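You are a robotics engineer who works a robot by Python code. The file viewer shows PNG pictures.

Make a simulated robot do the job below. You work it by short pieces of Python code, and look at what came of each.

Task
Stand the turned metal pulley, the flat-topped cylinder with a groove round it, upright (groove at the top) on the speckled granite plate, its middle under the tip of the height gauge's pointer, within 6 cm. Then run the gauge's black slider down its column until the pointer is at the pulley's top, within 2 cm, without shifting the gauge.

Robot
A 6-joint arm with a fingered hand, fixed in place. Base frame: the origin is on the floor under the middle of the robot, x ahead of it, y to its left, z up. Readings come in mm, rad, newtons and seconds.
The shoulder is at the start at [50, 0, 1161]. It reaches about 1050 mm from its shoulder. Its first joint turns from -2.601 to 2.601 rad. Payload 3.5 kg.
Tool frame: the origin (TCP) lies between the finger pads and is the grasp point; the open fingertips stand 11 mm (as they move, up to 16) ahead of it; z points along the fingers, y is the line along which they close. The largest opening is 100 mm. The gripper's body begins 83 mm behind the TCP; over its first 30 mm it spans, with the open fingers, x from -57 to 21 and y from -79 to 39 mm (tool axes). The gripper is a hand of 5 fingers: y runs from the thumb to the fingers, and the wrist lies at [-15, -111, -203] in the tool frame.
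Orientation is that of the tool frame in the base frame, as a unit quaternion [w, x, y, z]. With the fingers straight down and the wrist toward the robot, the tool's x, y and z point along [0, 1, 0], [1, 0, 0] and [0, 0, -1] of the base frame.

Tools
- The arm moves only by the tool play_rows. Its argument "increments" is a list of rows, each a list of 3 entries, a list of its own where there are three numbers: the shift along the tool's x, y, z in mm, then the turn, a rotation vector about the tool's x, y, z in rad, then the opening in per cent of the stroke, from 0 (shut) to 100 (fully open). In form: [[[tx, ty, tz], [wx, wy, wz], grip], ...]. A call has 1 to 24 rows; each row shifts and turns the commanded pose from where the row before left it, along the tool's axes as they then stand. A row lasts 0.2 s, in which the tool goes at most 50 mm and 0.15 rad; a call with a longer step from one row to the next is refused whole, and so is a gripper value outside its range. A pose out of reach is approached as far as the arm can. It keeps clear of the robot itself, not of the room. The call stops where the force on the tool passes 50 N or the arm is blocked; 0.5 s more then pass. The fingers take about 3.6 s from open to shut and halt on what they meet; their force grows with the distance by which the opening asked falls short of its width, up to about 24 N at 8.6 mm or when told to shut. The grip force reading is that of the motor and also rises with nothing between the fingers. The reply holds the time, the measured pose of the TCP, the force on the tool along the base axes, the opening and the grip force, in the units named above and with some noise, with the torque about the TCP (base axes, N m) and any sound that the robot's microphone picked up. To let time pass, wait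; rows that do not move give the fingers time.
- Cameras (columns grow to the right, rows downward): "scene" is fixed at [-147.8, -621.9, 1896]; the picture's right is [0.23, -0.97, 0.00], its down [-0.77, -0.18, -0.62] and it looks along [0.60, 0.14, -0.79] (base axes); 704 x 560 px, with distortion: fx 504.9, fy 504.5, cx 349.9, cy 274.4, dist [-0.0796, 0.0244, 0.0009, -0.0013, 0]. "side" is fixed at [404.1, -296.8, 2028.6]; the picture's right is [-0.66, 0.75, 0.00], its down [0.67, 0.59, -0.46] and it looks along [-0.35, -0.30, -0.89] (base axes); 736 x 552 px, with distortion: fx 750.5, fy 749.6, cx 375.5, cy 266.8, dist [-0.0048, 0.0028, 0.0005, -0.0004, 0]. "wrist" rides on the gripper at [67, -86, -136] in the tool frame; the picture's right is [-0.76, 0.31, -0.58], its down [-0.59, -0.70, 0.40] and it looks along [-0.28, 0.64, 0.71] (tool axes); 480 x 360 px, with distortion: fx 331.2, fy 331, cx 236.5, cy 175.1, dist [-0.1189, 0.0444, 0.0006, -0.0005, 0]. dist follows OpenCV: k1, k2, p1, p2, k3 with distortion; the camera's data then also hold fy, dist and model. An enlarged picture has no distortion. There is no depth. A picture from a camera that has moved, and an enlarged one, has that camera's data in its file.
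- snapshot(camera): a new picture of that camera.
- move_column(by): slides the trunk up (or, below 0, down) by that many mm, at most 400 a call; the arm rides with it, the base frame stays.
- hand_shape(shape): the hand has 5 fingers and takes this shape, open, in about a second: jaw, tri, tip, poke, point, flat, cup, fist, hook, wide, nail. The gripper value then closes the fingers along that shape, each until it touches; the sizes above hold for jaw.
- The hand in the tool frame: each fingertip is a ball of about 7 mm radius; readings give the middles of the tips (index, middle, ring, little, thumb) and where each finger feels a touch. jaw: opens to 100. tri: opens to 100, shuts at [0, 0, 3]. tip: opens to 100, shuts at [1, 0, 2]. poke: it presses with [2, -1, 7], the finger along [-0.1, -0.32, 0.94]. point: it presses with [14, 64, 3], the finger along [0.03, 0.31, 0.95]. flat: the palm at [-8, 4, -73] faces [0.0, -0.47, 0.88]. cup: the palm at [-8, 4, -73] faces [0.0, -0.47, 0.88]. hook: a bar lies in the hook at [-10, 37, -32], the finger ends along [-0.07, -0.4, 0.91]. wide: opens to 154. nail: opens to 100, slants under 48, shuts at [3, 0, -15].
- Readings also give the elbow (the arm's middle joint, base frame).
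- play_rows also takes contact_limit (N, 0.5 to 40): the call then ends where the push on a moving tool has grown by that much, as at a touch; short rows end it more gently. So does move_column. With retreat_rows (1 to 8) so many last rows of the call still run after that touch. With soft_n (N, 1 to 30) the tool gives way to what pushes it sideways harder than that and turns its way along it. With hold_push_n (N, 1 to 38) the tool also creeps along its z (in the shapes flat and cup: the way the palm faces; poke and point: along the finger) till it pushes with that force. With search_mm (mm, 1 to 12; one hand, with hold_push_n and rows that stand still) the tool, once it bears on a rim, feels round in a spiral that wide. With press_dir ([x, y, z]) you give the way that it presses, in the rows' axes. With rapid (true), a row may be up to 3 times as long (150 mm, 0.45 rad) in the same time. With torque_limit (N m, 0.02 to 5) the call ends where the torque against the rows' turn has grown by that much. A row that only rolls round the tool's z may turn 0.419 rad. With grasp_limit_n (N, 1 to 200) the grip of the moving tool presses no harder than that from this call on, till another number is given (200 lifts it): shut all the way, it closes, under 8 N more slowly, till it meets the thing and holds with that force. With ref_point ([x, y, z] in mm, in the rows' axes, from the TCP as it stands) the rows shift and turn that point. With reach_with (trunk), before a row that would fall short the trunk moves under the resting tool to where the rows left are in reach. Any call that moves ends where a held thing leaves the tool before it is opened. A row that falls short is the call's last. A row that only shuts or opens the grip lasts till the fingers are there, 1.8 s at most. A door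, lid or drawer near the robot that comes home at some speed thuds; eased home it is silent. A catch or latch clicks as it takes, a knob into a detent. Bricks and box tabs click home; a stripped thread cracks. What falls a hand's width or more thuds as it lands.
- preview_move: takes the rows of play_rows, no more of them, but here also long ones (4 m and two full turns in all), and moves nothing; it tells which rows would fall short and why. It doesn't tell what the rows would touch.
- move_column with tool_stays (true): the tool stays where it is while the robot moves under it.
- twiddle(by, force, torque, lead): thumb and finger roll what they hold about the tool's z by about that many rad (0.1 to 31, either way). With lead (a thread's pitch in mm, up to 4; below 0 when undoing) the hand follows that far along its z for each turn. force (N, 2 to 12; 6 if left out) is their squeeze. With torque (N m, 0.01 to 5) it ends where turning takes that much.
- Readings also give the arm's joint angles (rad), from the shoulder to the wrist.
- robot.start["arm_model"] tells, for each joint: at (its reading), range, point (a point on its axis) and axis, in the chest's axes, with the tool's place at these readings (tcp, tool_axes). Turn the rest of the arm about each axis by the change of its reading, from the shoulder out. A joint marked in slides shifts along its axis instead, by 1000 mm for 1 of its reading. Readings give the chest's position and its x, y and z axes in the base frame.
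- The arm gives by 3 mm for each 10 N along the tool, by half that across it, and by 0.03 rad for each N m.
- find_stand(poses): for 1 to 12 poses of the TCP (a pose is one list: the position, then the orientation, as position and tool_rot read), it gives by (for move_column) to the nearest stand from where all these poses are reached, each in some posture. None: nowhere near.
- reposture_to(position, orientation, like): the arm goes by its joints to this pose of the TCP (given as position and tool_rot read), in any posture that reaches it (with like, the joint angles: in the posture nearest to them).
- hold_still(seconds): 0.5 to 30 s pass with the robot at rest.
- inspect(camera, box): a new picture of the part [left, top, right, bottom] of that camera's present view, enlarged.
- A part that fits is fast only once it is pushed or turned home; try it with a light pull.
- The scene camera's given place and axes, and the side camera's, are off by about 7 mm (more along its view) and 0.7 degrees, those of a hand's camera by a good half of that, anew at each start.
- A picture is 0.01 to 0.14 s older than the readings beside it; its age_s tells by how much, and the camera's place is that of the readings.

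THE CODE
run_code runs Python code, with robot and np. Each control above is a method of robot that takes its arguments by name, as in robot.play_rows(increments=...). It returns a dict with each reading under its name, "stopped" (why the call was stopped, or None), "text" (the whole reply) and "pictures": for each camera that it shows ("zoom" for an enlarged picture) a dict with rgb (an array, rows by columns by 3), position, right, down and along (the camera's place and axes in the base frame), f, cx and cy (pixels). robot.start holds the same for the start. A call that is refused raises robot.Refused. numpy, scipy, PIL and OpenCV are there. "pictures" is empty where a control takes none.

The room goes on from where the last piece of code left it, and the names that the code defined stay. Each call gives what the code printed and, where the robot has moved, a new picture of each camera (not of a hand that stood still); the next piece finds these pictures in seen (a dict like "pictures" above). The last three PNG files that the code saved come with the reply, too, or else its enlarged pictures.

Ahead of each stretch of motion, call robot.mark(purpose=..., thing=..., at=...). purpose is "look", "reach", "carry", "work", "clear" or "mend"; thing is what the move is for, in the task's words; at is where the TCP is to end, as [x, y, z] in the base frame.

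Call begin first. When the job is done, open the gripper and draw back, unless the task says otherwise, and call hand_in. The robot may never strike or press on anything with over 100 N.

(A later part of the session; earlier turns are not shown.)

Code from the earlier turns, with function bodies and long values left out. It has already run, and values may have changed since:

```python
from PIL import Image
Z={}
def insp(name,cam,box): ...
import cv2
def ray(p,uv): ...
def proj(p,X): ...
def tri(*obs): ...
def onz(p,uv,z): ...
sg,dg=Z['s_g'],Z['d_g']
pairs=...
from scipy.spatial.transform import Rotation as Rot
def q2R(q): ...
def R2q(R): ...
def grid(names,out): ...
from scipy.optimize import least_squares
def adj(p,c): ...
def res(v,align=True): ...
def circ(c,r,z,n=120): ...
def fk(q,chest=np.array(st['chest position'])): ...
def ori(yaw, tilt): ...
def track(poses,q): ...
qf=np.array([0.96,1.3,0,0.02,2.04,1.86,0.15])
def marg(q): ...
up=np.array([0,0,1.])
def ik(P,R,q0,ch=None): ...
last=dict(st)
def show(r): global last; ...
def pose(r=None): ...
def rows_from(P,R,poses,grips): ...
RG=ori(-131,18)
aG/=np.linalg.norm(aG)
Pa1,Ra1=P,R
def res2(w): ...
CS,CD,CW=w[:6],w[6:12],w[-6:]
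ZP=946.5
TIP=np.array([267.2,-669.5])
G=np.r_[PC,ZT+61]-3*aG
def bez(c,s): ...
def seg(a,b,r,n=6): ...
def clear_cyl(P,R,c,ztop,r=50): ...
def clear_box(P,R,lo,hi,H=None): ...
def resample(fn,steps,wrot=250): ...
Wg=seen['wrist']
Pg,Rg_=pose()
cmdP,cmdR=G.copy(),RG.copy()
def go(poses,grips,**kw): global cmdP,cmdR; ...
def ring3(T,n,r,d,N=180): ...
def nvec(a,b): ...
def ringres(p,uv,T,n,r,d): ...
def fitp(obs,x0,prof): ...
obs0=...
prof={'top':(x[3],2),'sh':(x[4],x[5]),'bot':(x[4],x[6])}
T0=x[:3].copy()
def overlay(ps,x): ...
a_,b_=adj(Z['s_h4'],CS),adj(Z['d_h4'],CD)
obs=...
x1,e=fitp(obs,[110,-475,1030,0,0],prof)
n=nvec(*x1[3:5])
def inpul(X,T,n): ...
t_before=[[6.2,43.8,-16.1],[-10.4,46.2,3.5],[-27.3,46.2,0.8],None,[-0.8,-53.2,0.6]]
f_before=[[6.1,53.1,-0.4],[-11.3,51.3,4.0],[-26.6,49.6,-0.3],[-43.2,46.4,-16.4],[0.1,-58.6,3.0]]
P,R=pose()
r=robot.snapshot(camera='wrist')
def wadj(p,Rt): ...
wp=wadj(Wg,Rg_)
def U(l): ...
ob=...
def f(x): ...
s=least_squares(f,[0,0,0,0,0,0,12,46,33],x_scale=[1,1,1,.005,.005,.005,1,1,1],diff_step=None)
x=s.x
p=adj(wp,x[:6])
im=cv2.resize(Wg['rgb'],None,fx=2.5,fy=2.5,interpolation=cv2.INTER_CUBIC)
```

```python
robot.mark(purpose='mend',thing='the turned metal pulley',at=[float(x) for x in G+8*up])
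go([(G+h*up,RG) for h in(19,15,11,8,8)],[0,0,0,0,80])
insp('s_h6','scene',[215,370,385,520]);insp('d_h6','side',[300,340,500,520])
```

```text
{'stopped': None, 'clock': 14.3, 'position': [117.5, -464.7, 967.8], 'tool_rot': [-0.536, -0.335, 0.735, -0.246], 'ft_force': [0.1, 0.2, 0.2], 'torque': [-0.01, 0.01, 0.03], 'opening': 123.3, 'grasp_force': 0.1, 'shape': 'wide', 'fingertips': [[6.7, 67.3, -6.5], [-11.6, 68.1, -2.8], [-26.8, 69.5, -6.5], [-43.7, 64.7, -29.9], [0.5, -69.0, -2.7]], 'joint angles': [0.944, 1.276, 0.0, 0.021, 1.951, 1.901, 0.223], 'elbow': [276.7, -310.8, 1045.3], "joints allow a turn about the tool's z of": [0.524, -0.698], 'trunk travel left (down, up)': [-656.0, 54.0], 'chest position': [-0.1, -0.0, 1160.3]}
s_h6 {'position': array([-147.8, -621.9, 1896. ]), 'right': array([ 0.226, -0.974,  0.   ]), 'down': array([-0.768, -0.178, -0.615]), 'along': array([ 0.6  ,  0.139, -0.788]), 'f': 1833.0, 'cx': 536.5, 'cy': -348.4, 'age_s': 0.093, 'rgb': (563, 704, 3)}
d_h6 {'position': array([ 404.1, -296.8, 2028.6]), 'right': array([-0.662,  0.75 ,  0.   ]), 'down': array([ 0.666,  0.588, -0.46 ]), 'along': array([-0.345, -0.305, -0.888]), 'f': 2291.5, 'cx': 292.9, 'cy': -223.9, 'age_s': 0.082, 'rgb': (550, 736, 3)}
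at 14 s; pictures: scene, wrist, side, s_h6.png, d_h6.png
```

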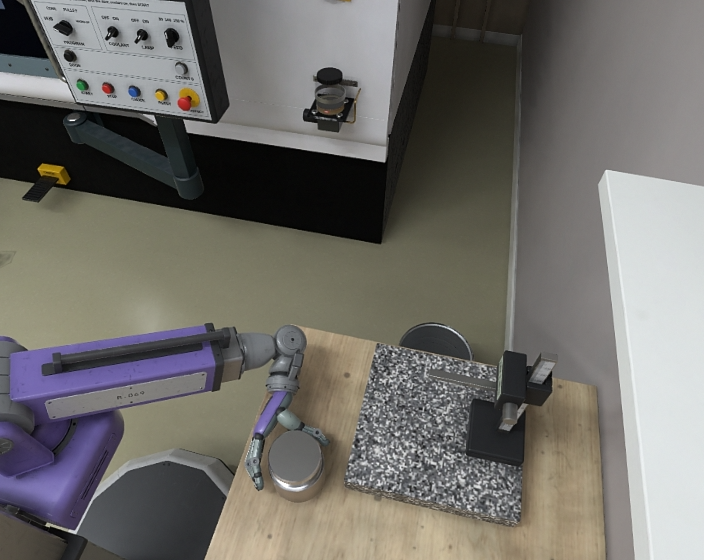

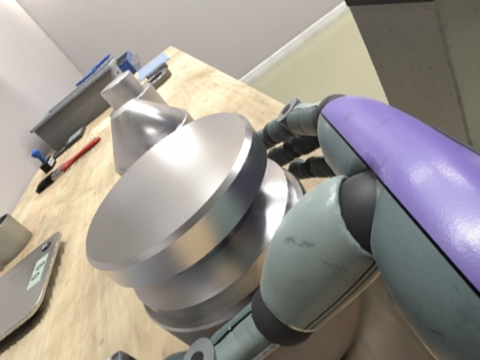

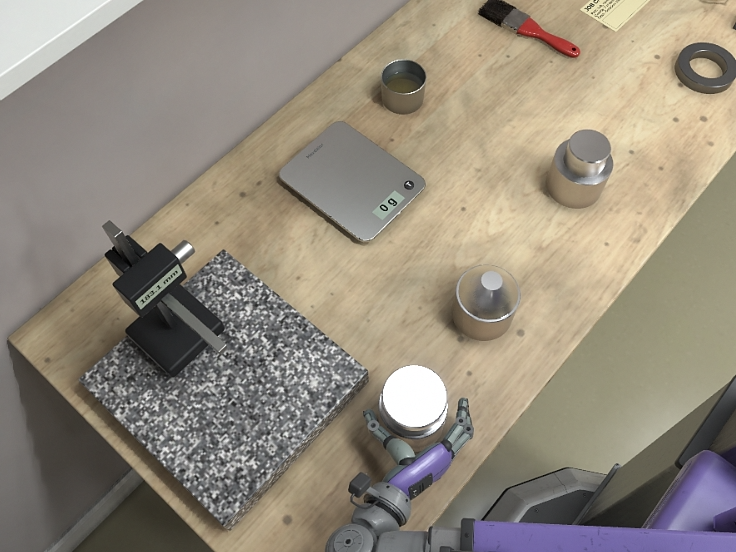

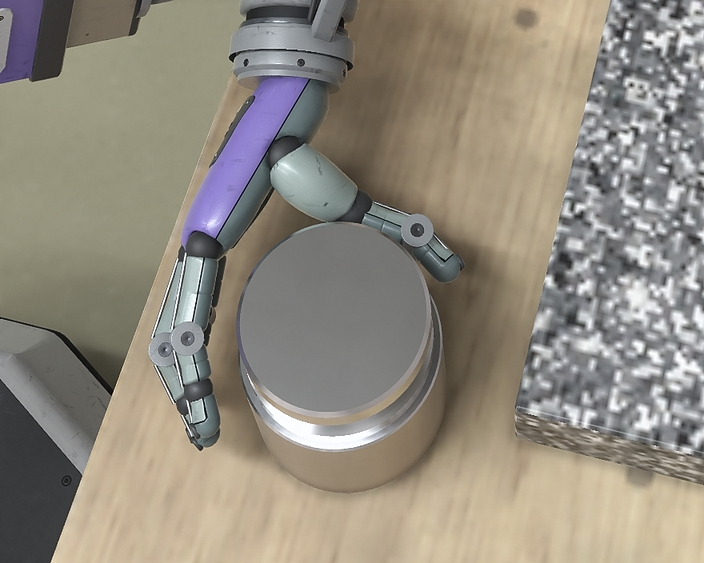

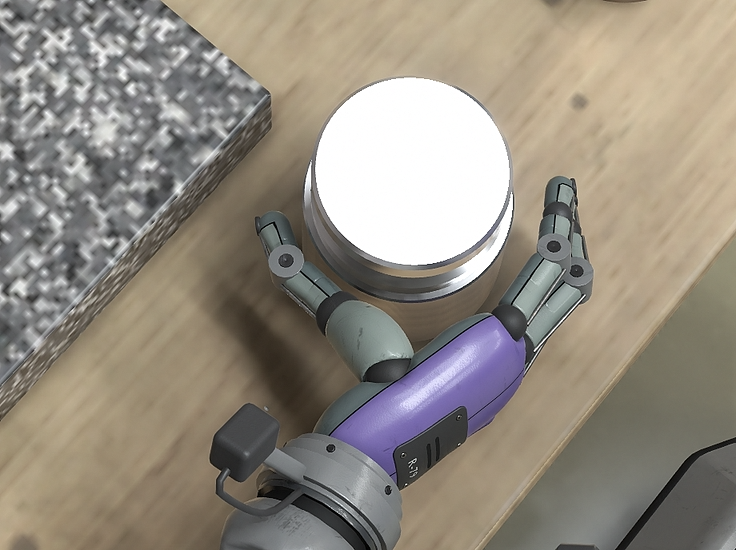

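```python
a_,b_=adj(Z['s_h6'],CS),adj(Z['d_h6'],CD)
obs=[(a_,'top',[(342,222),(237,325),(433,310),(330,418)]),(b_,'top',[(409,76),(311,170),(513,172),(413,270)]),(a_,'sh',[(338,451)]),(b_,'sh',[(410,303)]),(a_,'bot',[(348,492)])]
x2,e=fitp(obs,[119,-469,1015,0,0],prof);print(x2,e)
PC=x2[:2].copy();ZT=896.8
cmdP=cmdP+np.array([-1.0,-0.5,2.0])   # measured minus my bookkeeping
def rz(d):return Rot.from_rotvec([0,0,np.radians(d)]).as_matrix()
RG2=ori(-130,2)@rz(-3)
G2=np.r_[PC,ZT+101.5]+2.5*ori(-130,0)[:,1]-0.5*ori(-130,0)[:,2]
def interp(Pa,Ra,Pb,Rb,ss):
    rv=Rot.from_matrix(Ra.T@Rb).as_rotvec()
    return [(Pa+(Pb-Pa)*s,Ra@Rot.from_rotvec(rv*s).as_matrix()) for s in ss]
poses=interp(cmdP,cmdR,G2,RG2,[0.15,0.45,0.75,0.93,1.0])
for p_,r_ in poses:print(p_.round(1),marg(ik(p_,r_,qf))[[0,2]],round(clear_cyl(p_,r_,PC,ZT+118),1),(p_+r_@[-15,-111,-203]).round())
test=poses+[(G2+[0,0,25],RG2),(G2+[3,-8,55],RG2),(G2+[10,-25,80],RG2)]
print([marg(ik(p_,r_,qf))[[0,2]] for p_,r_ in test[-3:]])
pv=robot.preview_move(increments=rows_from(cmdP,cmdR,test,80))['text'];print(pv)
if pv.startswith('every row') and np.linalg.norm(PC-[119.6,-469.6])<2:
    robot.mark(purpose='mend',thing='the turned metal pulley',at=[float(x) for x in G2])
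    go(poses+[poses[-1]],[80]*5+[0])
    insp('s_h7','scene',[215,370,385,520]);insp('d_h7','side',[300,340,500,520])
```

```text
[ 119.889 -469.928 1014.901   -0.002   -0.007] 0.3364160471349474
[ 118.  -466.2  972.1] [0.023 0.099] 2.4 [ 333. -388. 1011.]
[ 118.1 -466.8  981.4] [0.024 0.083] 2.8 [ 334. -385. 1002.]
[ 118.2 -467.4  990.6] [0.026 0.066] 2.8 [ 334. -383.  993.]
[ 118.3 -467.8  996.1] [0.028 0.056] 2.6 [ 334. -383.  987.]
[ 118.3 -467.9  998.3] [0.028 0.052] 2.5 [ 333. -383.  985.]
[array([0.02 , 0.046]), array([0.02 , 0.043]), array([0.032, 0.047])]
every row is in reach
fingertips at the last pose, as now bent (base frame): [[82.0, -444.0, 1088.0], [78.0, -446.0, 1071.0], [79.0, -442.0, 1055.0], [98.0, -426.0, 1038.0], [183.0, -534.0, 1074.0]]
{'stopped': None, 'clock': 19.4, 'position': [118.4, -466.6, 997.9], 'tool_rot': [-0.64, -0.323, 0.64, -0.277], 'ft_force': [0.8, 1.1, 0.8], 'torque': [0.03, 0.14, 0.11], 'opening': 73.1, 'grasp_force': 23.8, 'shape': 'wide', 'fingertips': [[6.0, 50.2, 2.2], [-9.3, 42.6, 3.8], [-28.2, 50.0, 0.2], [-43.5, 53.4, -21.2], [-1.2, -42.8, 3.3]], 'touch': [[6.8, 40.4, -12.8], [-13.7, 39.8, 4.4], [-27.1, 46.0, -1.4], None, [0.1, -40.3, 2.6]], 'joint angles': [0.93, 1.213, 0.0, 0.026, 1.71, 1.957, 0.318], 'elbow': [277.1, -309.8, 1020.3], "joints allow a turn about the tool's z of": [0.524, -0.873], 'trunk travel left (down, up)': [-656.0, 54.0], 'chest position': [0.1, 0.1, 1160.3]}
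s_h7 {'position': array([-147.8, -621.9, 1896. ]), 'right': array([ 0.226, -0.974,  0.   ]), 'down': array([-0.768, -0.178, -0.615]), 'along': array([ 0.6  ,  0.139, -0.788]), 'f': 1833.0, 'cx': 536.5, 'cy': -348.4, 'age_s': 0.1, 'rgb': (563, 704, 3)}
d_h7 {'position': array([ 404.1, -296.8, 2028.6]), 'right': array([-0.662,  0.75 ,  0.   ]), 'down': array([ 0.666,  0.588, -0.46 ]), 'along': array([-0.345, -0.305, -0.888]), 'f': 2291.5, 'cx': 292.9, 'cy': -223.9, 'age_s': 0.089, 'rgb': (550, 736, 3)}
at 19 s; pictures: scene, wrist, side, s_h7.png, d_h7.png
```

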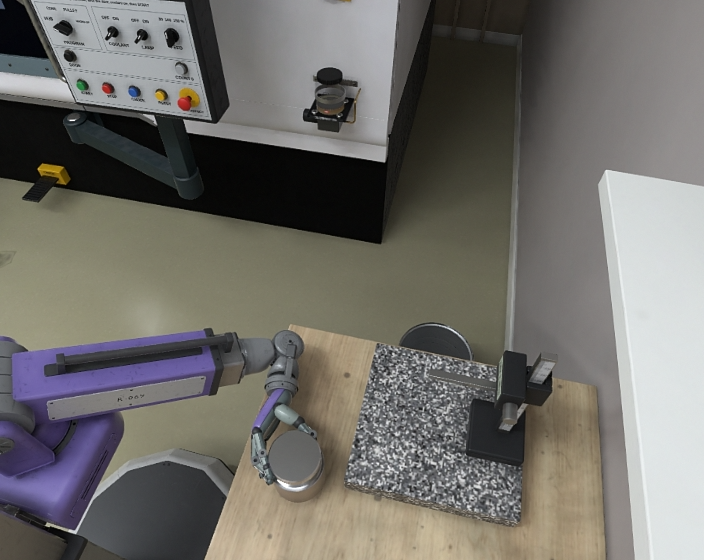

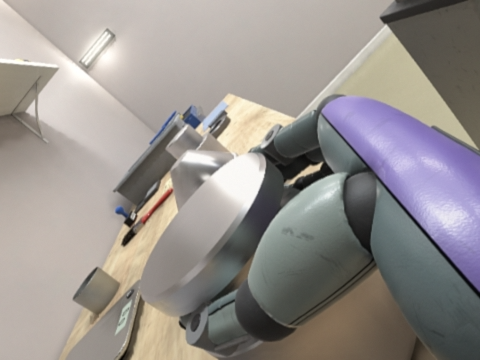

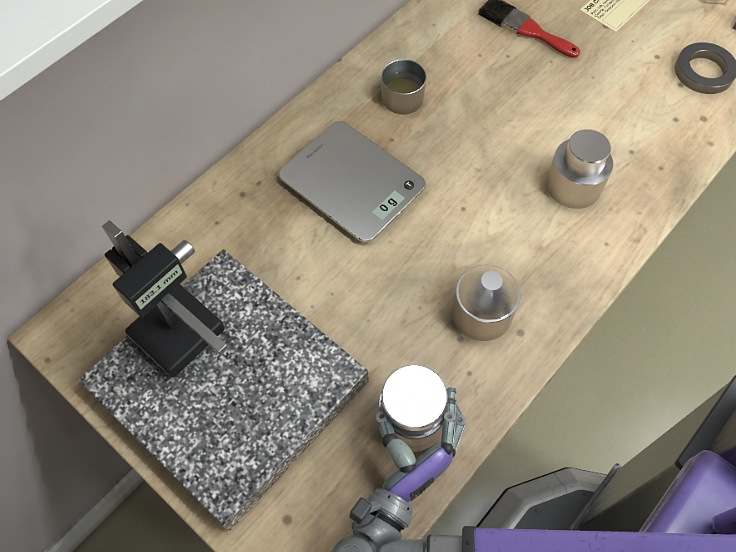

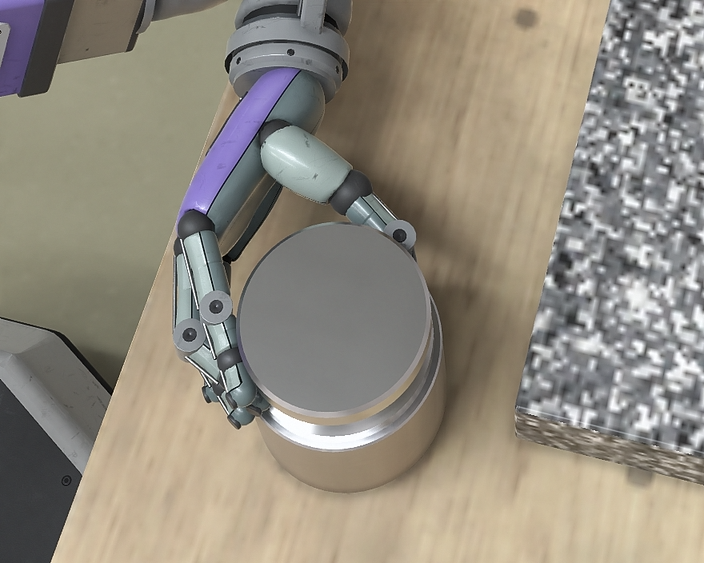

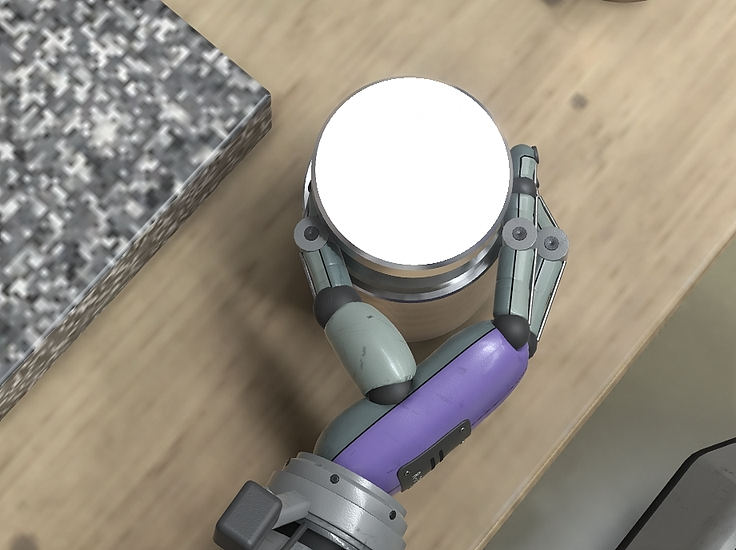

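```python
PL=np.r_[TIP,ZP+104]
robot.mark(purpose='carry',thing='the turned metal pulley',at=[float(x) for x in PL])
RC=ori(-130,2)@rz(1)
go(interp(cmdP,cmdR,G2+[0,-1,30],RC,[0.08,0.25,0.5,0.8,1.0]),0)
insp('s_h8','scene',[215,370,385,520]);insp('d_h8','side',[300,340,500,520])
```

```text
{'stopped': None, 'clock': 20.9, 'position': [119.3, -469.2, 1026.9], 'tool_rot': [-0.628, -0.3, 0.654, -0.298], 'ft_force': [0.3, -0.6, -22.5], 'torque': [-0.01, 0.03, -0.03], 'opening': 67.6, 'grasp_force': 24.3, 'shape': 'wide', 'fingertips': [[4.0, 48.6, 2.6], [-12.3, 36.9, 3.3], [-27.5, 49.4, -0.2], [-43.5, 53.4, -21.2], [-15.3, -42.0, 1.7]], 'touch': [[4.6, 39.3, -13.2], [-10.2, 34.7, 4.6], [-31.3, 45.9, -15.4], None, [-13.0, -39.8, 1.1]], 'joint angles': [0.932, 1.286, 0.0, 0.019, 1.73, 1.957, 0.314], 'elbow': [276.3, -307.3, 1051.5], "joints allow a turn about the tool's z of": [0.349, -0.873], 'trunk travel left (down, up)': [-656.0, 54.0], 'chest position': [0.1, -1.7, 1161.2]}
s_h8 {'position': array([-147.8, -621.9, 1896. ]), 'right': array([ 0.226, -0.974,  0.   ]), 'down': array([-0.768, -0.178, -0.615]), 'along': array([ 0.6  ,  0.139, -0.788]), 'f': 1833.0, 'cx': 536.5, 'cy': -348.4, 'age_s': 0.08, 'rgb': (563, 704, 3)}
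d_h8 {'position': array([ 404.1, -296.8, 2028.6]), 'right': array([-0.662,  0.75 ,  0.   ]), 'down': array([ 0.666,  0.588, -0.46 ]), 'along': array([-0.345, -0.305, -0.888]), 'f': 2291.5, 'cx': 292.9, 'cy': -223.9, 'age_s': 0.102, 'rgb': (550, 736, 3)}
at 21 s; pictures: scene, wrist, side, s_h8.png, d_h8.png
```

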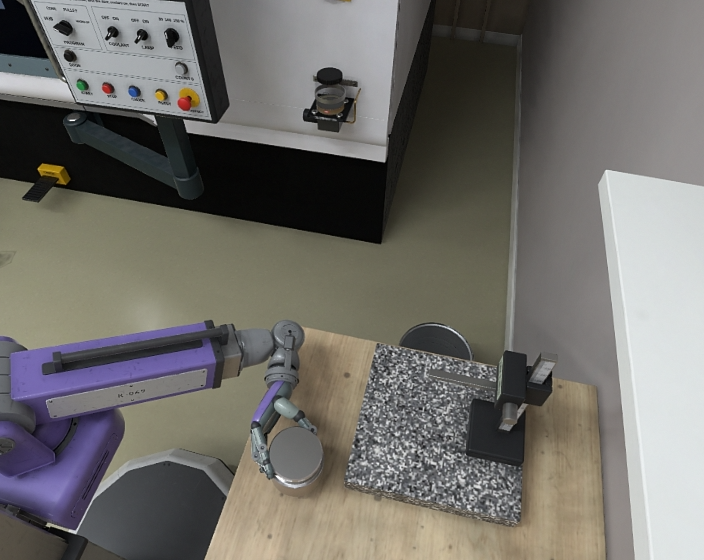

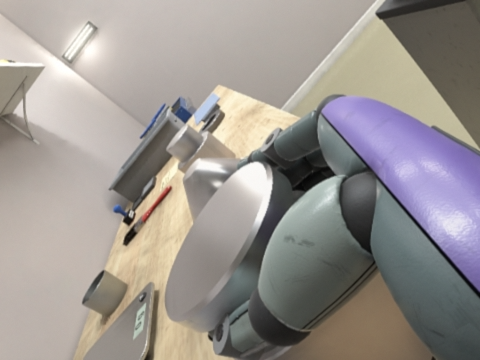

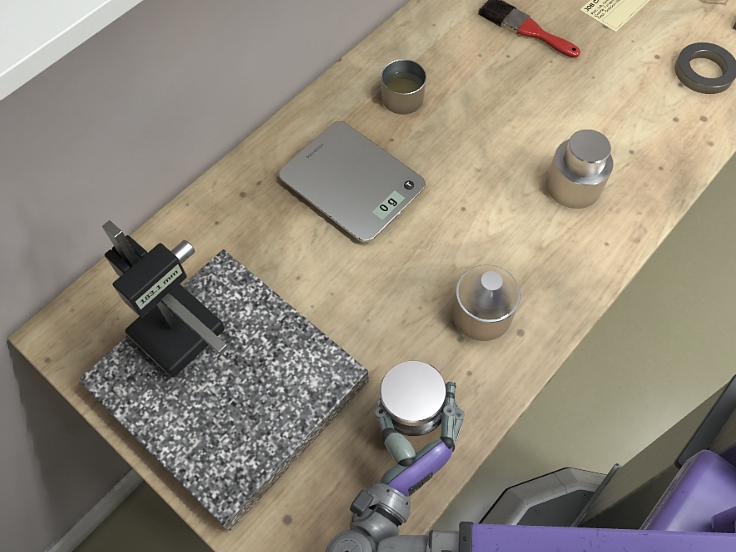

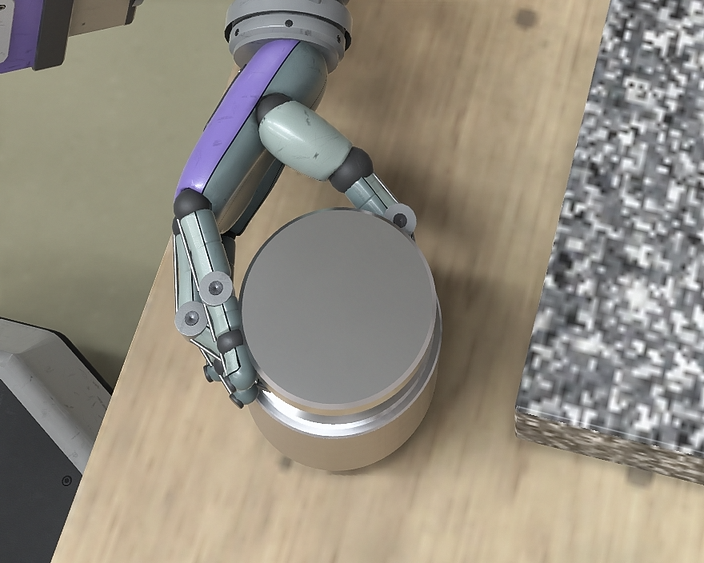

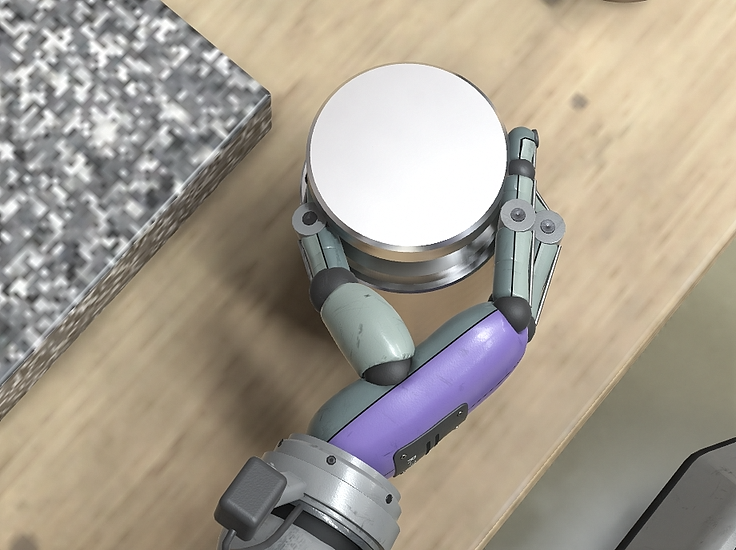

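```python
a_,b_=adj(Z['s_h8'],CS),adj(Z['d_h8'],CD)
obs=[(a_,'top',[(344,207),(239,312),(439,298),(333,408)]),(b_,'top',[(406,62),(305,157),(511,158),(409,253)]),(a_,'sh',[(335,437)]),(b_,'sh',[(408,293)]),(a_,'bot',[(338,471)])]
x3,e=fitp(obs,[119,-469,1035,0,0],prof);n=nvec(*x3[3:5]);print(x3,e,np.degrees(np.arccos(n[2])),'lowest',ring3(x3[:3],n,*prof['bot'])[:,2].min())
overlay([('a',a_),('b',b_)],x3)
print(cmdP,pose()[0],Rot.from_matrix(cmdR.T@pose()[1]).as_rotvec())
Tt=cmdR.T@(x3[:3]-cmdP);nt=cmdR.T@n;print(Tt,nt)
```

```text
[ 120.383 -473.215 1032.701   -0.045   -0.063] 0.47265438424309403 4.397468306315256 lowest 911.1482498870631
[ 118.295 -468.938 1028.3  ] [ 119.3 -469.2 1026.9] [ 0.     0.    -0.004]
[ 4.389 -4.427  1.78 ] [ 0.999 -0.024  0.042]
at 21 s; pictures: o_a.png, o_b.png
```

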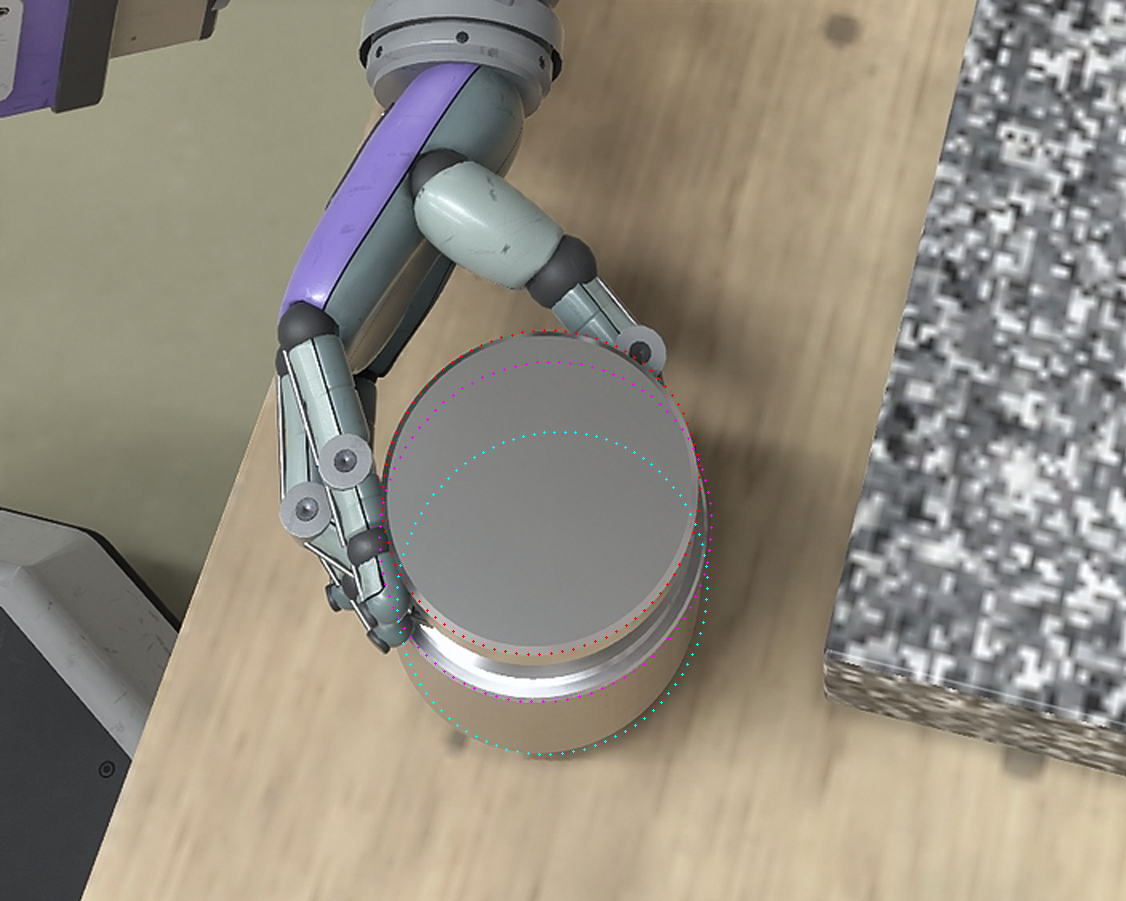

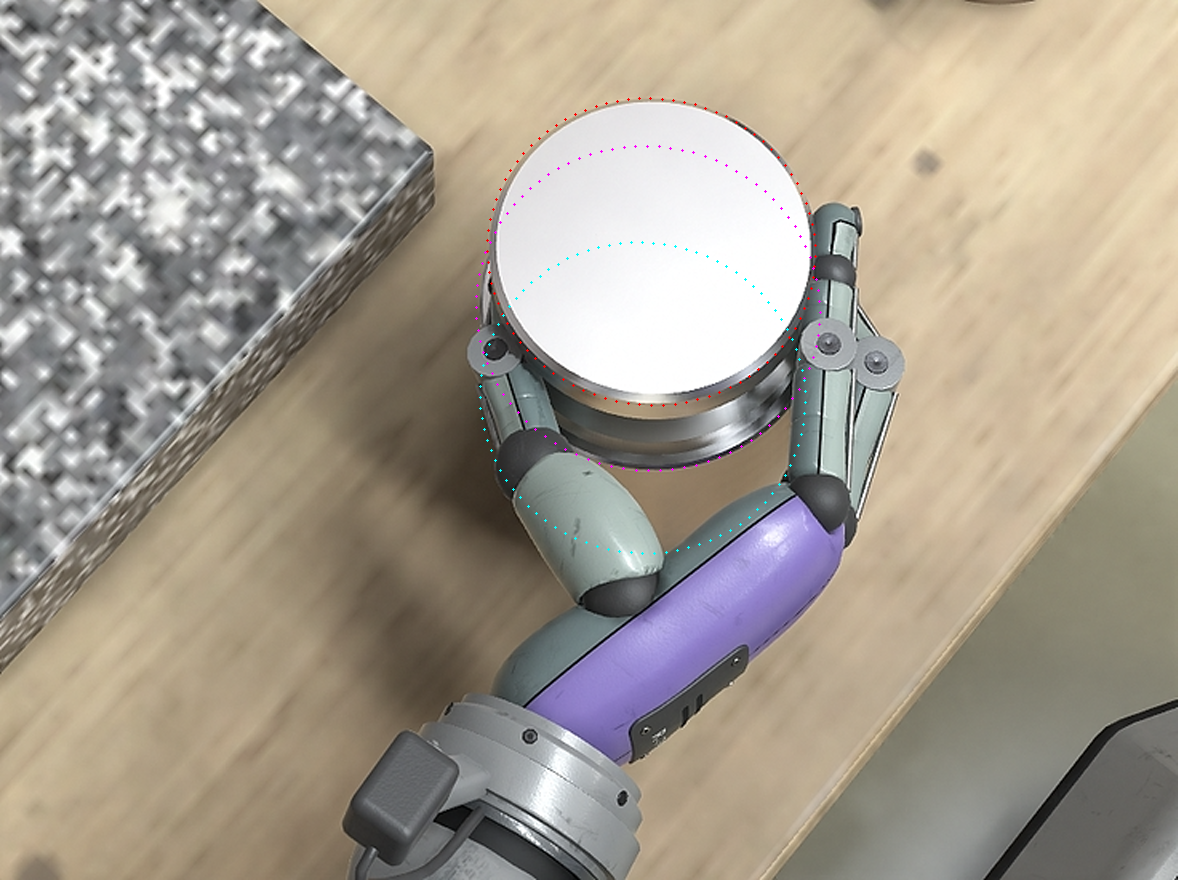

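```python
RP=ori(-120,-1)@rz(1.5)
Bt=Tt-100*nt
PH=np.r_[TIP-(RP@Bt)[:2],1069.]
Pa,Ra=cmdP.copy(),cmdR.copy();rv=Rot.from_matrix(Ra.T@RP).as_rotvec();D=PH-Pa;D[2]=0
ctrl=[Pa,Pa+[0,0,50],Pa+0.05*D+[0,0,72],Pa+0.45*D+[0,0,52],PH-0.06*D+[0,0,12],PH]
def path(s):
    p=bez(ctrl,s);t=((p-Pa)@D)/(D@D);return p,Ra@Rot.from_rotvec(rv*t).as_matrix()
poses=resample(path,[5,10,14,17,20,23,25,26,26,26,25,22,18,14,9,4])
ok=True
for p_,r_ in poses:
    B=ring3(p_+r_@Tt,r_@nt,*prof['bot']);d=np.maximum(np.maximum(np.array([117,-879,896])-B,B-np.array([417,-559,946.5])),0);c=np.linalg.norm(d,axis=1).min()
    print(p_.round(1),marg(ik(p_,r_,qf))[[0,2]],round(c,1),round(clear_box(p_,r_,[260,-790,1129],[275,-669,1141]),1))
    ok&=c>6
pv=robot.preview_move(increments=rows_from(cmdP,cmdR,poses,0))['text'];print(pv)
if ok and pv.startswith('every row'):
    robot.mark(purpose='carry',thing='the turned metal pulley',at=[float(PH[0]),float(PH[1]),1052.])
    go(poses,0)
    insp('s_h9','scene',[340,290,520,440]);insp('d_h9','side',[130,280,330,460])
```

```text
length 281.9422196189165
[ 118.3 -469.  1033.3] [0.017 0.054] 43.0 189.5
[ 118.7 -469.5 1043.2] [0.015 0.051] 42.5 184.4
[ 120.5 -472.  1056.7] [0.014 0.049] 39.9 176.1
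[ 126.3 -479.9 1070.2] [0.019 0.051] 32.7 162.5
[ 136.7 -494.2 1078.9] [0.033 0.06 ] 23.6 143.8
[ 149.9 -512.4 1083. ] [0.051 0.072] 20.0 122.6
[ 164.4 -532.4 1084.3] [0.071 0.087] 21.4 101.1
[ 179.6 -553.3 1084.1] [0.093 0.104] 21.5 80.9
[ 194.8 -574.1 1083. ] [0.114 0.12 ] 20.6 64.3
[ 209.9 -595.  1081.4] [0.136 0.137] 19.3 51.6
[ 224.5 -615.  1079.5] [0.157 0.154] 17.6 47.0
[ 237.3 -632.6 1077.5] [0.156 0.168] 15.8 51.7
[ 247.7 -646.9 1075.4] [0.141 0.18 ] 13.9 58.8
[ 255.8 -658.  1073.2] [0.129 0.189] 11.8 65.0
[ 260.8 -665.  1070.8] [0.122 0.195] 9.6 70.1
[ 262.9 -667.8 1069. ] [0.118 0.198] 7.8 72.6
every row is in reach
fingertips at the last pose, as now bent (base frame): [[220.0, -645.0, 1071.0], [229.0, -653.0, 1054.0], [221.0, -644.0, 1040.0], [228.0, -624.0, 1024.0], [299.0, -691.0, 1054.0]]
{'stopped': None, 'clock': 25.1, 'position': [263.6, -668.0, 1068.0], 'tool_rot': [0.613, 0.344, -0.611, 0.364], 'ft_force': [-0.4, 0.1, -21.7], 'torque': [0.03, 0.04, 0.02], 'opening': 66.8, 'grasp_force': 23.8, 'shape': 'wide', 'fingertips': [[4.0, 48.6, 2.6], [-12.3, 36.9, 3.3], [-27.5, 49.4, -0.2], [-43.5, 53.4, -21.2], [-16.3, -42.5, 2.4]], 'touch': [[5.1, 38.7, -12.9], [-10.8, 34.8, 4.2], [-30.8, 45.1, -15.8], None, [-14.7, -39.7, 0.5]], 'joint angles': [0.927, 1.415, 0.0, 0.211, 1.609, 1.81, 0.192], 'elbow': [399.0, -469.7, 1069.7], "joints allow a turn about the tool's z of": [2.793, -3.142], 'trunk travel left (down, up)': [-656.0, 54.0], 'chest position': [0.2, -2.4, 1161.9]}
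s_h9 {'position': array([-147.8, -621.9, 1896. ]), 'right': array([ 0.226, -0.974,  0.   ]), 'down': array([-0.768, -0.178, -0.615]), 'along': array([ 0.6  ,  0.139, -0.788]), 'f': 1859.8, 'cx': 51.0, 'cy': -57.7, 'age_s': 0.081, 'rgb': (563, 704, 3)}
d_h9 {'position': array([ 404.1, -296.8, 2028.6]), 'right': array([-0.662,  0.75 ,  0.   ]), 'down': array([ 0.666,  0.588, -0.46 ]), 'along': array([-0.345, -0.305, -0.888]), 'f': 2291.5, 'cx': 812.1, 'cy': -40.3, 'age_s': 0.104, 'rgb': (550, 736, 3)}
at 25 s; pictures: scene, wrist, side, s_h9.png, d_h9.png
```

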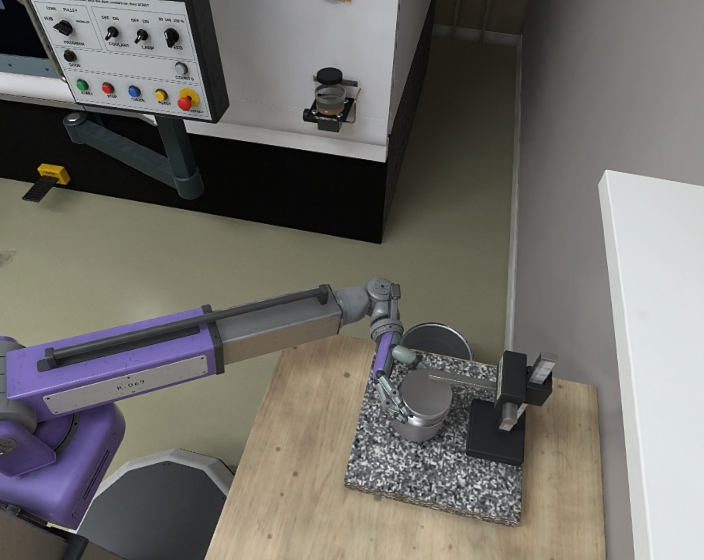

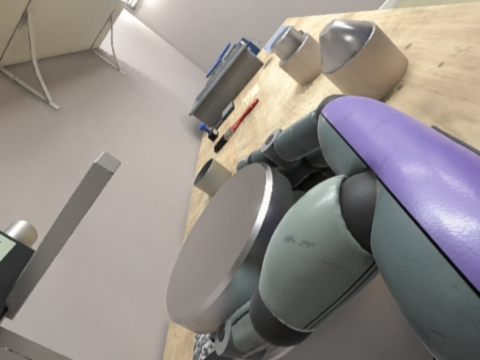

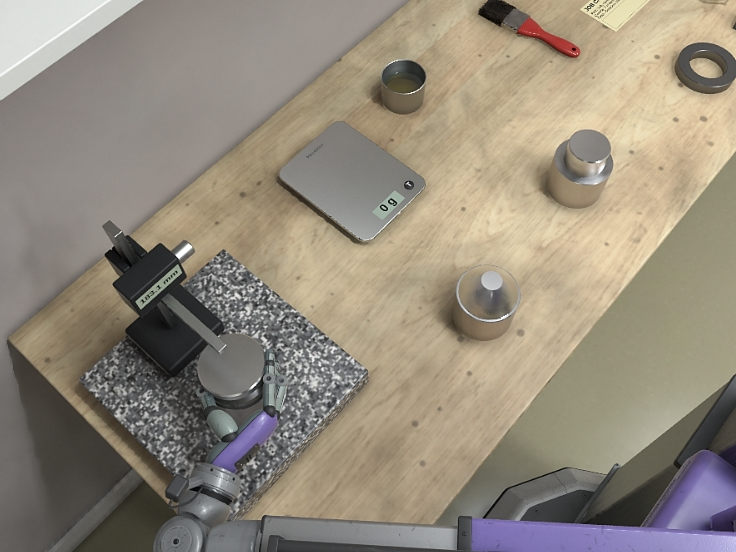

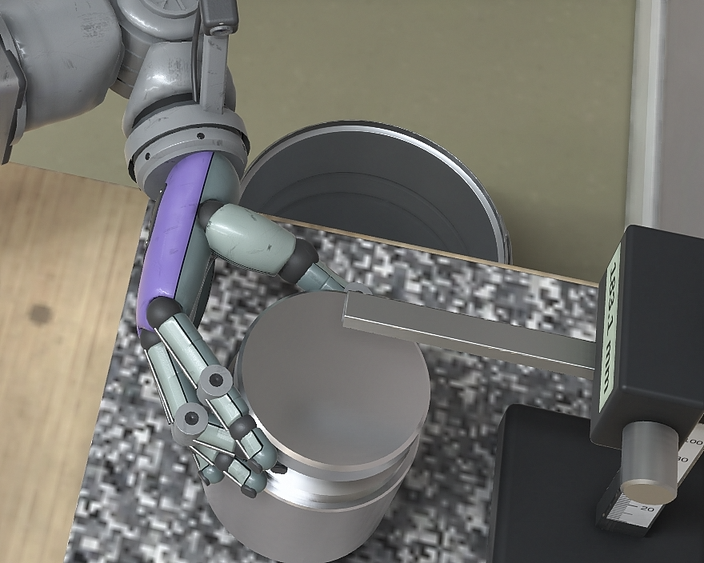

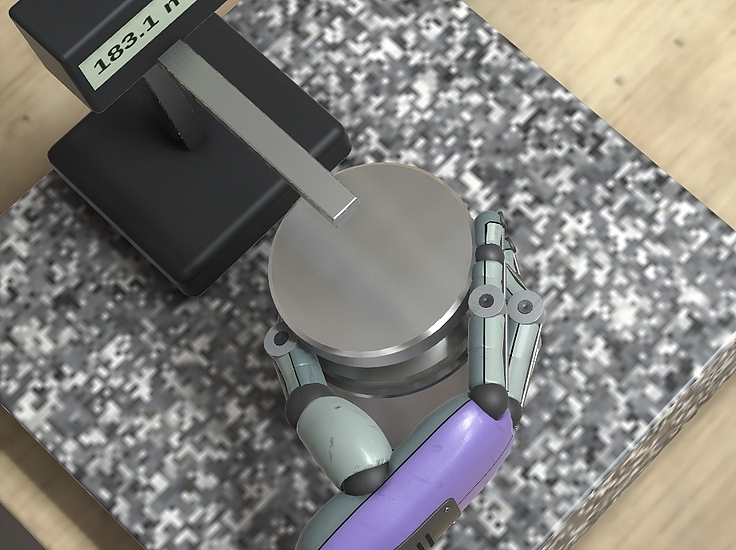

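```python
a_,b_=adj(Z['s_h9'],CS),adj(Z['d_h9'],CD)
obs=[(a_,'top',[(330,289),(238,380),(432,385),(335,471)]),(b_,'top',[(380,160),(266,265),(476,255),(368,358)]),(a_,'sh',[(322,510)]),(b_,'sh',[(385,398)]),(a_,'bot',[(295,565),(228,538),(360,540)])]
x4,e=fitp(obs,[267,-669,1075,0,0],prof);n=nvec(*x4[3:5]);B=x4[:3]-118*n;print(x4,e,B)
if np.linalg.norm(B[:2]-TIP)<10:
    RP2=ori(-120,-1)@rz(-0.5)
    r=go(interp(cmdP,cmdR,np.r_[cmdP[:2],1049.],RP2,np.linspace(0,1,8)[1:]),0,contact_limit=18)
    if r['ft_force'][2]>-8:
        robot.mark(purpose='clear',thing='the turned metal pulley',at=[float(x) for x in cmdP])
        go([(cmdP,cmdR)],80)
    insp('s_h10','scene',[340,300,520,450]);insp('d_h10','side',[130,280,330,460])
```

```text
[ 264.85  -673.014 1074.485    0.007   -0.081] 0.537055281672744 [ 263.993 -663.44   956.877]
{'stopped': "stopped in row 7: the force on the tool changed by as much as was asked; the commanded pose now lies on the row's line, as far along as the tool got", 'clock': 27.1, 'position': [264.4, -666.5, 1056.9], 'tool_rot': [0.62, 0.351, -0.604, 0.357], 'ft_force': [1.3, 1.7, -10.4], 'torque': [-0.07, -0.12, -0.01], 'opening': 71.2, 'grasp_force': 23.8, 'shape': 'wide', 'fingertips': [[4.5, 49.1, 1.9], [-12.1, 37.3, 3.9], [-25.2, 49.4, -0.3], [-43.5, 53.4, -21.2], [-11.4, -41.4, 2.3]], 'touch': [[6.2, 41.3, -11.8], [-9.7, 34.1, 4.0], [-30.2, 44.1, -13.7], None, [-10.1, -39.4, 2.6]], 'joint angles': [0.927, 1.393, 0.0, 0.213, 1.592, 1.813, 0.188], 'elbow': [402.4, -468.4, 1057.5], "joints allow a turn about the tool's z of": [2.793, -3.142], 'trunk travel left (down, up)': [-656.0, 54.0], 'chest position': [1.3, -1.2, 1160.3], 'stopped in row 7': "the force on the tool changed by as much as was asked; the commanded pose now lies on the row's line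, as far along as the tool got"}
s_h10 {'position': array([-147.8, -621.9, 1896. ]), 'right': array([ 0.226, -0.974,  0.   ]), 'down': array([-0.768, -0.178, -0.615]), 'along': array([ 0.6  ,  0.139, -0.788]), 'f': 1854.6, 'cx': 51.5, 'cy': -94.1, 'age_s': 0.097, 'rgb': (563, 704, 3)}
d_h10 {'position': array([ 404.1, -296.8, 2028.6]), 'right': array([-0.662,  0.75 ,  0.   ]), 'down': array([ 0.666,  0.588, -0.46 ]), 'along': array([-0.345, -0.305, -0.888]), 'f': 2291.5, 'cx': 812.1, 'cy': -40.3, 'age_s': 0.086, 'rgb': (550, 736, 3)}
at 27 s; pictures: scene, wrist, side, s_h10.png, d_h10.png
```

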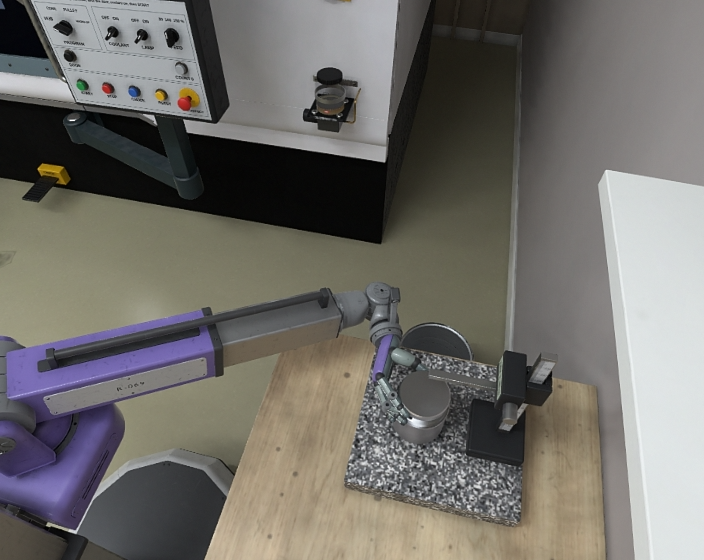

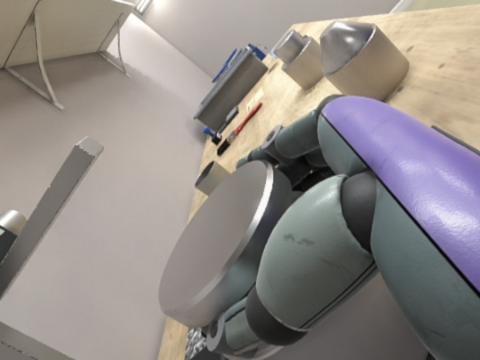

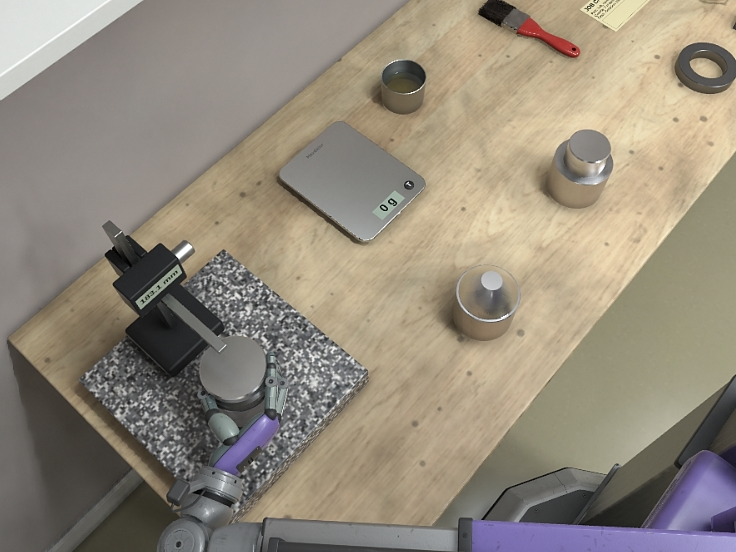

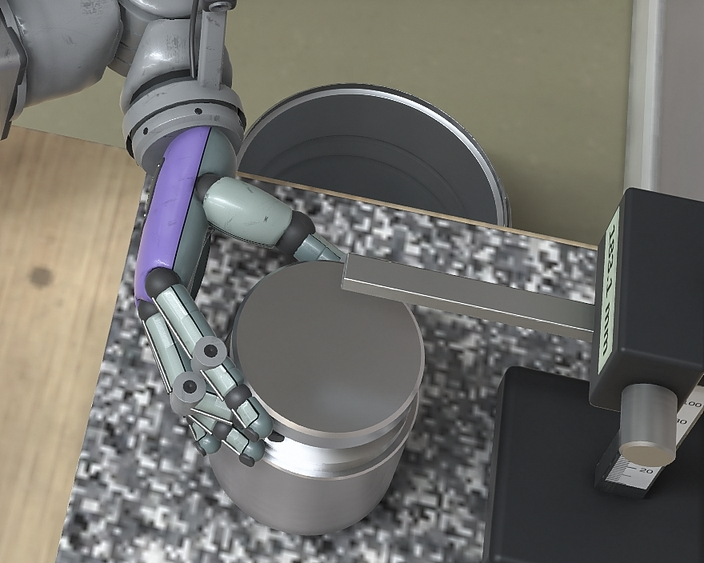

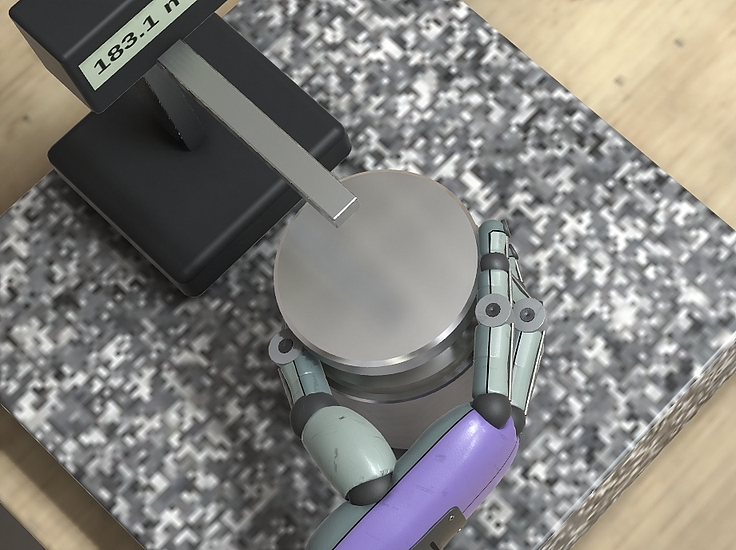

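```python
for k,(a,b) in pairs.items():
    if 'slider' in k: print(k,tri((adj(sg,CS),a),(adj(dg,CD),b))[0])
RS=ori(-105,65)
PS0=np.array([269,-758,1238.])
Pa,Ra=cmdP.copy(),cmdR.copy();rv=Rot.from_matrix(Ra.T@RS).as_rotvec();aP=ori(-120,0)[:,2]
ctrl=[Pa,Pa-32*aP+12*up,Pa-35*aP+130*up,PS0+[5,70,10],PS0]
def path(s):
    t=np.clip((s-0.22)/0.78,0,1);t=0.5*t+0.5*t*t*(3-2*t)
    return bez(ctrl,s),Ra@Rot.from_rotvec(rv*t).as_matrix()
poses=resample(path,[8,16,25,30,32,32,32,32,32,30,24,14,6])
PC2=np.array([266,-666.]);ok=True;q=np.array(last['joint angles'])
for p_,r_ in poses:
    q=ik(p_,r_,q)
    c=[clear_cyl(p_,r_,PC2,1065),clear_box(p_,r_,[260,-790,1129],[275,-669,1141]),clear_box(p_,r_,[200,-850,1135],[308,-779,1196]),clear_box(p_,r_,[261,-842,970],[273,-818,1259])]
    print(p_.round(1),marg(q)[[0,2]],np.round(c,1));ok&=c[0]>0 and min(c[1:])>15
pv=robot.preview_move(increments=rows_from(cmdP,cmdR,poses,82))['text'];print(pv,ok)
robot.mark(purpose='clear',thing='the turned metal pulley',at=[float(x) for x in cmdP])
r=go([(cmdP,cmdR)],82)
if ok and pv.startswith('every row') and r['opening']>112:
    robot.mark(purpose='reach',thing="the gauge's black slider",at=[float(x) for x in PS0])
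    r=go(poses,82)
    if r['stopped'] is None: show(robot.hand_shape(shape='poke'))
insp('s_h11','scene',[370,270,580,450]);insp('d_h11','side',[70,215,310,425])
```

```text
slider top +x front [ 302.859 -779.34  1194.407]
slider top -x front [ 227.48  -780.141 1192.382]
slider top +x back [ 305.878 -814.268 1190.06 ]
slider top -x back [ 227.844 -814.508 1188.939]
length 341.01728306906284
[ 267.9 -660.4 1061.9] [0.12  0.184] [  7.4  83.1 110.3 134.1]
[ 272.3 -653.4 1077.1] [0.125 0.172] [ 14.7  75.5 108.4 142.4]
[ 275.7 -649.5 1103.8] [0.133 0.175] [ 27.   64.5 102.7 148.1]
[ 277.4 -650.9 1132.1] [0.14  0.195] [ 41.   60.9  99.5 149.9]
[ 277.7 -655.8 1156.4] [0.14  0.206] [ 61.1  63.1  97.3 148.1]
[ 277.4 -663.  1177.4] [0.133 0.205] [ 82.9  67.5  92.8 143.8]
[ 276.7 -672.5 1195.6] [0.12  0.191] [104.3  70.3  86.  137.4]
[ 275.6 -684.4 1211.4] [0.101 0.168] [124.5  76.8  78.7 128.7]
[ 274.1 -699.3 1224.6] [0.077 0.136] [143.1  85.5  71.9 117.4]
[ 272.4 -717.3 1234.1] [0.049 0.101] [156.9  95.   65.3 103.8]
[ 270.7 -736.7 1238.5] [0.022 0.073] [164.  102.1  59.1  89.7]
[ 269.5 -751.5 1238.7] [0.003 0.06 ] [166.2 104.1  55.   77.8]
[ 269. -758. 1238.] [-0.004  0.057] [166.4 104.2  53.6  72.8]
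every row is in reach
fingertips at the last pose, as now bent (base frame): [[219.0, -751.0, 1236.0], [234.0, -741.0, 1228.0], [226.0, -724.0, 1225.0], [229.0, -700.0, 1237.0], [310.0, -761.0, 1229.0]] True
{'stopped': None, 'clock': 30.3, 'position': [264.2, -666.1, 1056.5], 'tool_rot': [0.62, 0.351, -0.604, 0.357], 'ft_force': [0.8, -0.3, -0.2], 'mean force': [0.06, -0.14, -1.58], 'torque': [-0.01, 0.02, 0.02], 'opening': 133.2, 'grasp_force': 0.0, 'shape': 'wide', 'fingertips': [[6.2, 74.3, -13.0], [-10.4, 71.3, -5.5], [-27.6, 69.5, -8.2], [-45.1, 70.2, -36.2], [0.1, -70.9, -2.6]], 'joint angles': [0.927, 1.391, 0.0, 0.215, 1.593, 1.813, 0.19], 'elbow': [402.3, -467.1, 1053.4], "joints allow a turn about the tool's z of": [2.793, -3.142], 'trunk travel left (down, up)': [-656.0, 54.0], 'chest position': [0.3, -1.3, 1160.4]}
{'stopped': None, 'clock': 33.6, 'position': [267.5, -757.6, 1236.5], 'tool_rot': [-0.171, -0.595, 0.774, -0.131], 'ft_force': [0.2, -0.2, 0.9], 'torque': [0.01, 0.0, -0.02], 'opening': 127.3, 'grasp_force': 0.1, 'shape': 'wide', 'fingertips': [[6.3, 69.8, -9.1], [-10.4, 71.3, -5.5], [-27.6, 69.5, -8.2], [-43.0, 64.9, -30.3], [0.1, -70.9, -2.6]], 'joint angles': [1.1, 1.888, 0.0, 0.335, 2.332, 1.951, -0.983], 'elbow': [357.3, -606.0, 1386.3], "joints allow a turn about the tool's z of": [0.0, -1.92], 'trunk travel left (down, up)': [-656.0, 54.0], 'chest position': [0.2, -1.6, 1160.4]}
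{'stopped': None, 'clock': 35.2, 'position': [267.8, -757.9, 1236.3], 'tool_rot': [-0.172, -0.595, 0.774, -0.132], 'ft_force': [0.9, 0.4, 0.1], 'torque': [0.03, 0.0, -0.03], 'opening': 0.0, 'grasp_force': 0.0, 'shape': 'poke', 'fingertips': [[1.4, 5.6, 0.8], [-8.4, -9.6, -28.8], [-23.8, -12.7, -31.9], [-38.2, -14.9, -41.0], [12.4, 1.4, -34.7]], 'joint angles': [1.1, 1.888, 0.0, 0.335, 2.33, 1.95, -0.981], 'elbow': [359.6, -605.2, 1384.5], 'trunk travel left (down, up)': [-656.0, 54.0], 'chest position': [0.2, -1.7, 1160.4]}
s_h11 {'position': array([-147.8, -621.9, 1896. ]), 'right': array([ 0.226, -0.974,  0.   ]), 'down': array([-0.768, -0.178, -0.615]), 'along': array([ 0.6  ,  0.139, -0.788]), 'f': 1539.8, 'cx': -39.1, 'cy': 13.8, 'age_s': 0.101, 'rgb': (563, 704, 3)}
d_h11 {'position': array([ 404.1, -296.8, 2028.6]), 'right': array([-0.662,  0.75 ,  0.   ]), 'down': array([ 0.666,  0.588, -0.46 ]), 'along': array([-0.345, -0.305, -0.888]), 'f': 1964.4, 'cx': 853.5, 'cy': 135.9, 'age_s': 0.09, 'rgb': (550, 736, 3)}
at 35 s; pictures: scene, wrist, side, s_h11.png, d_h11.png
```

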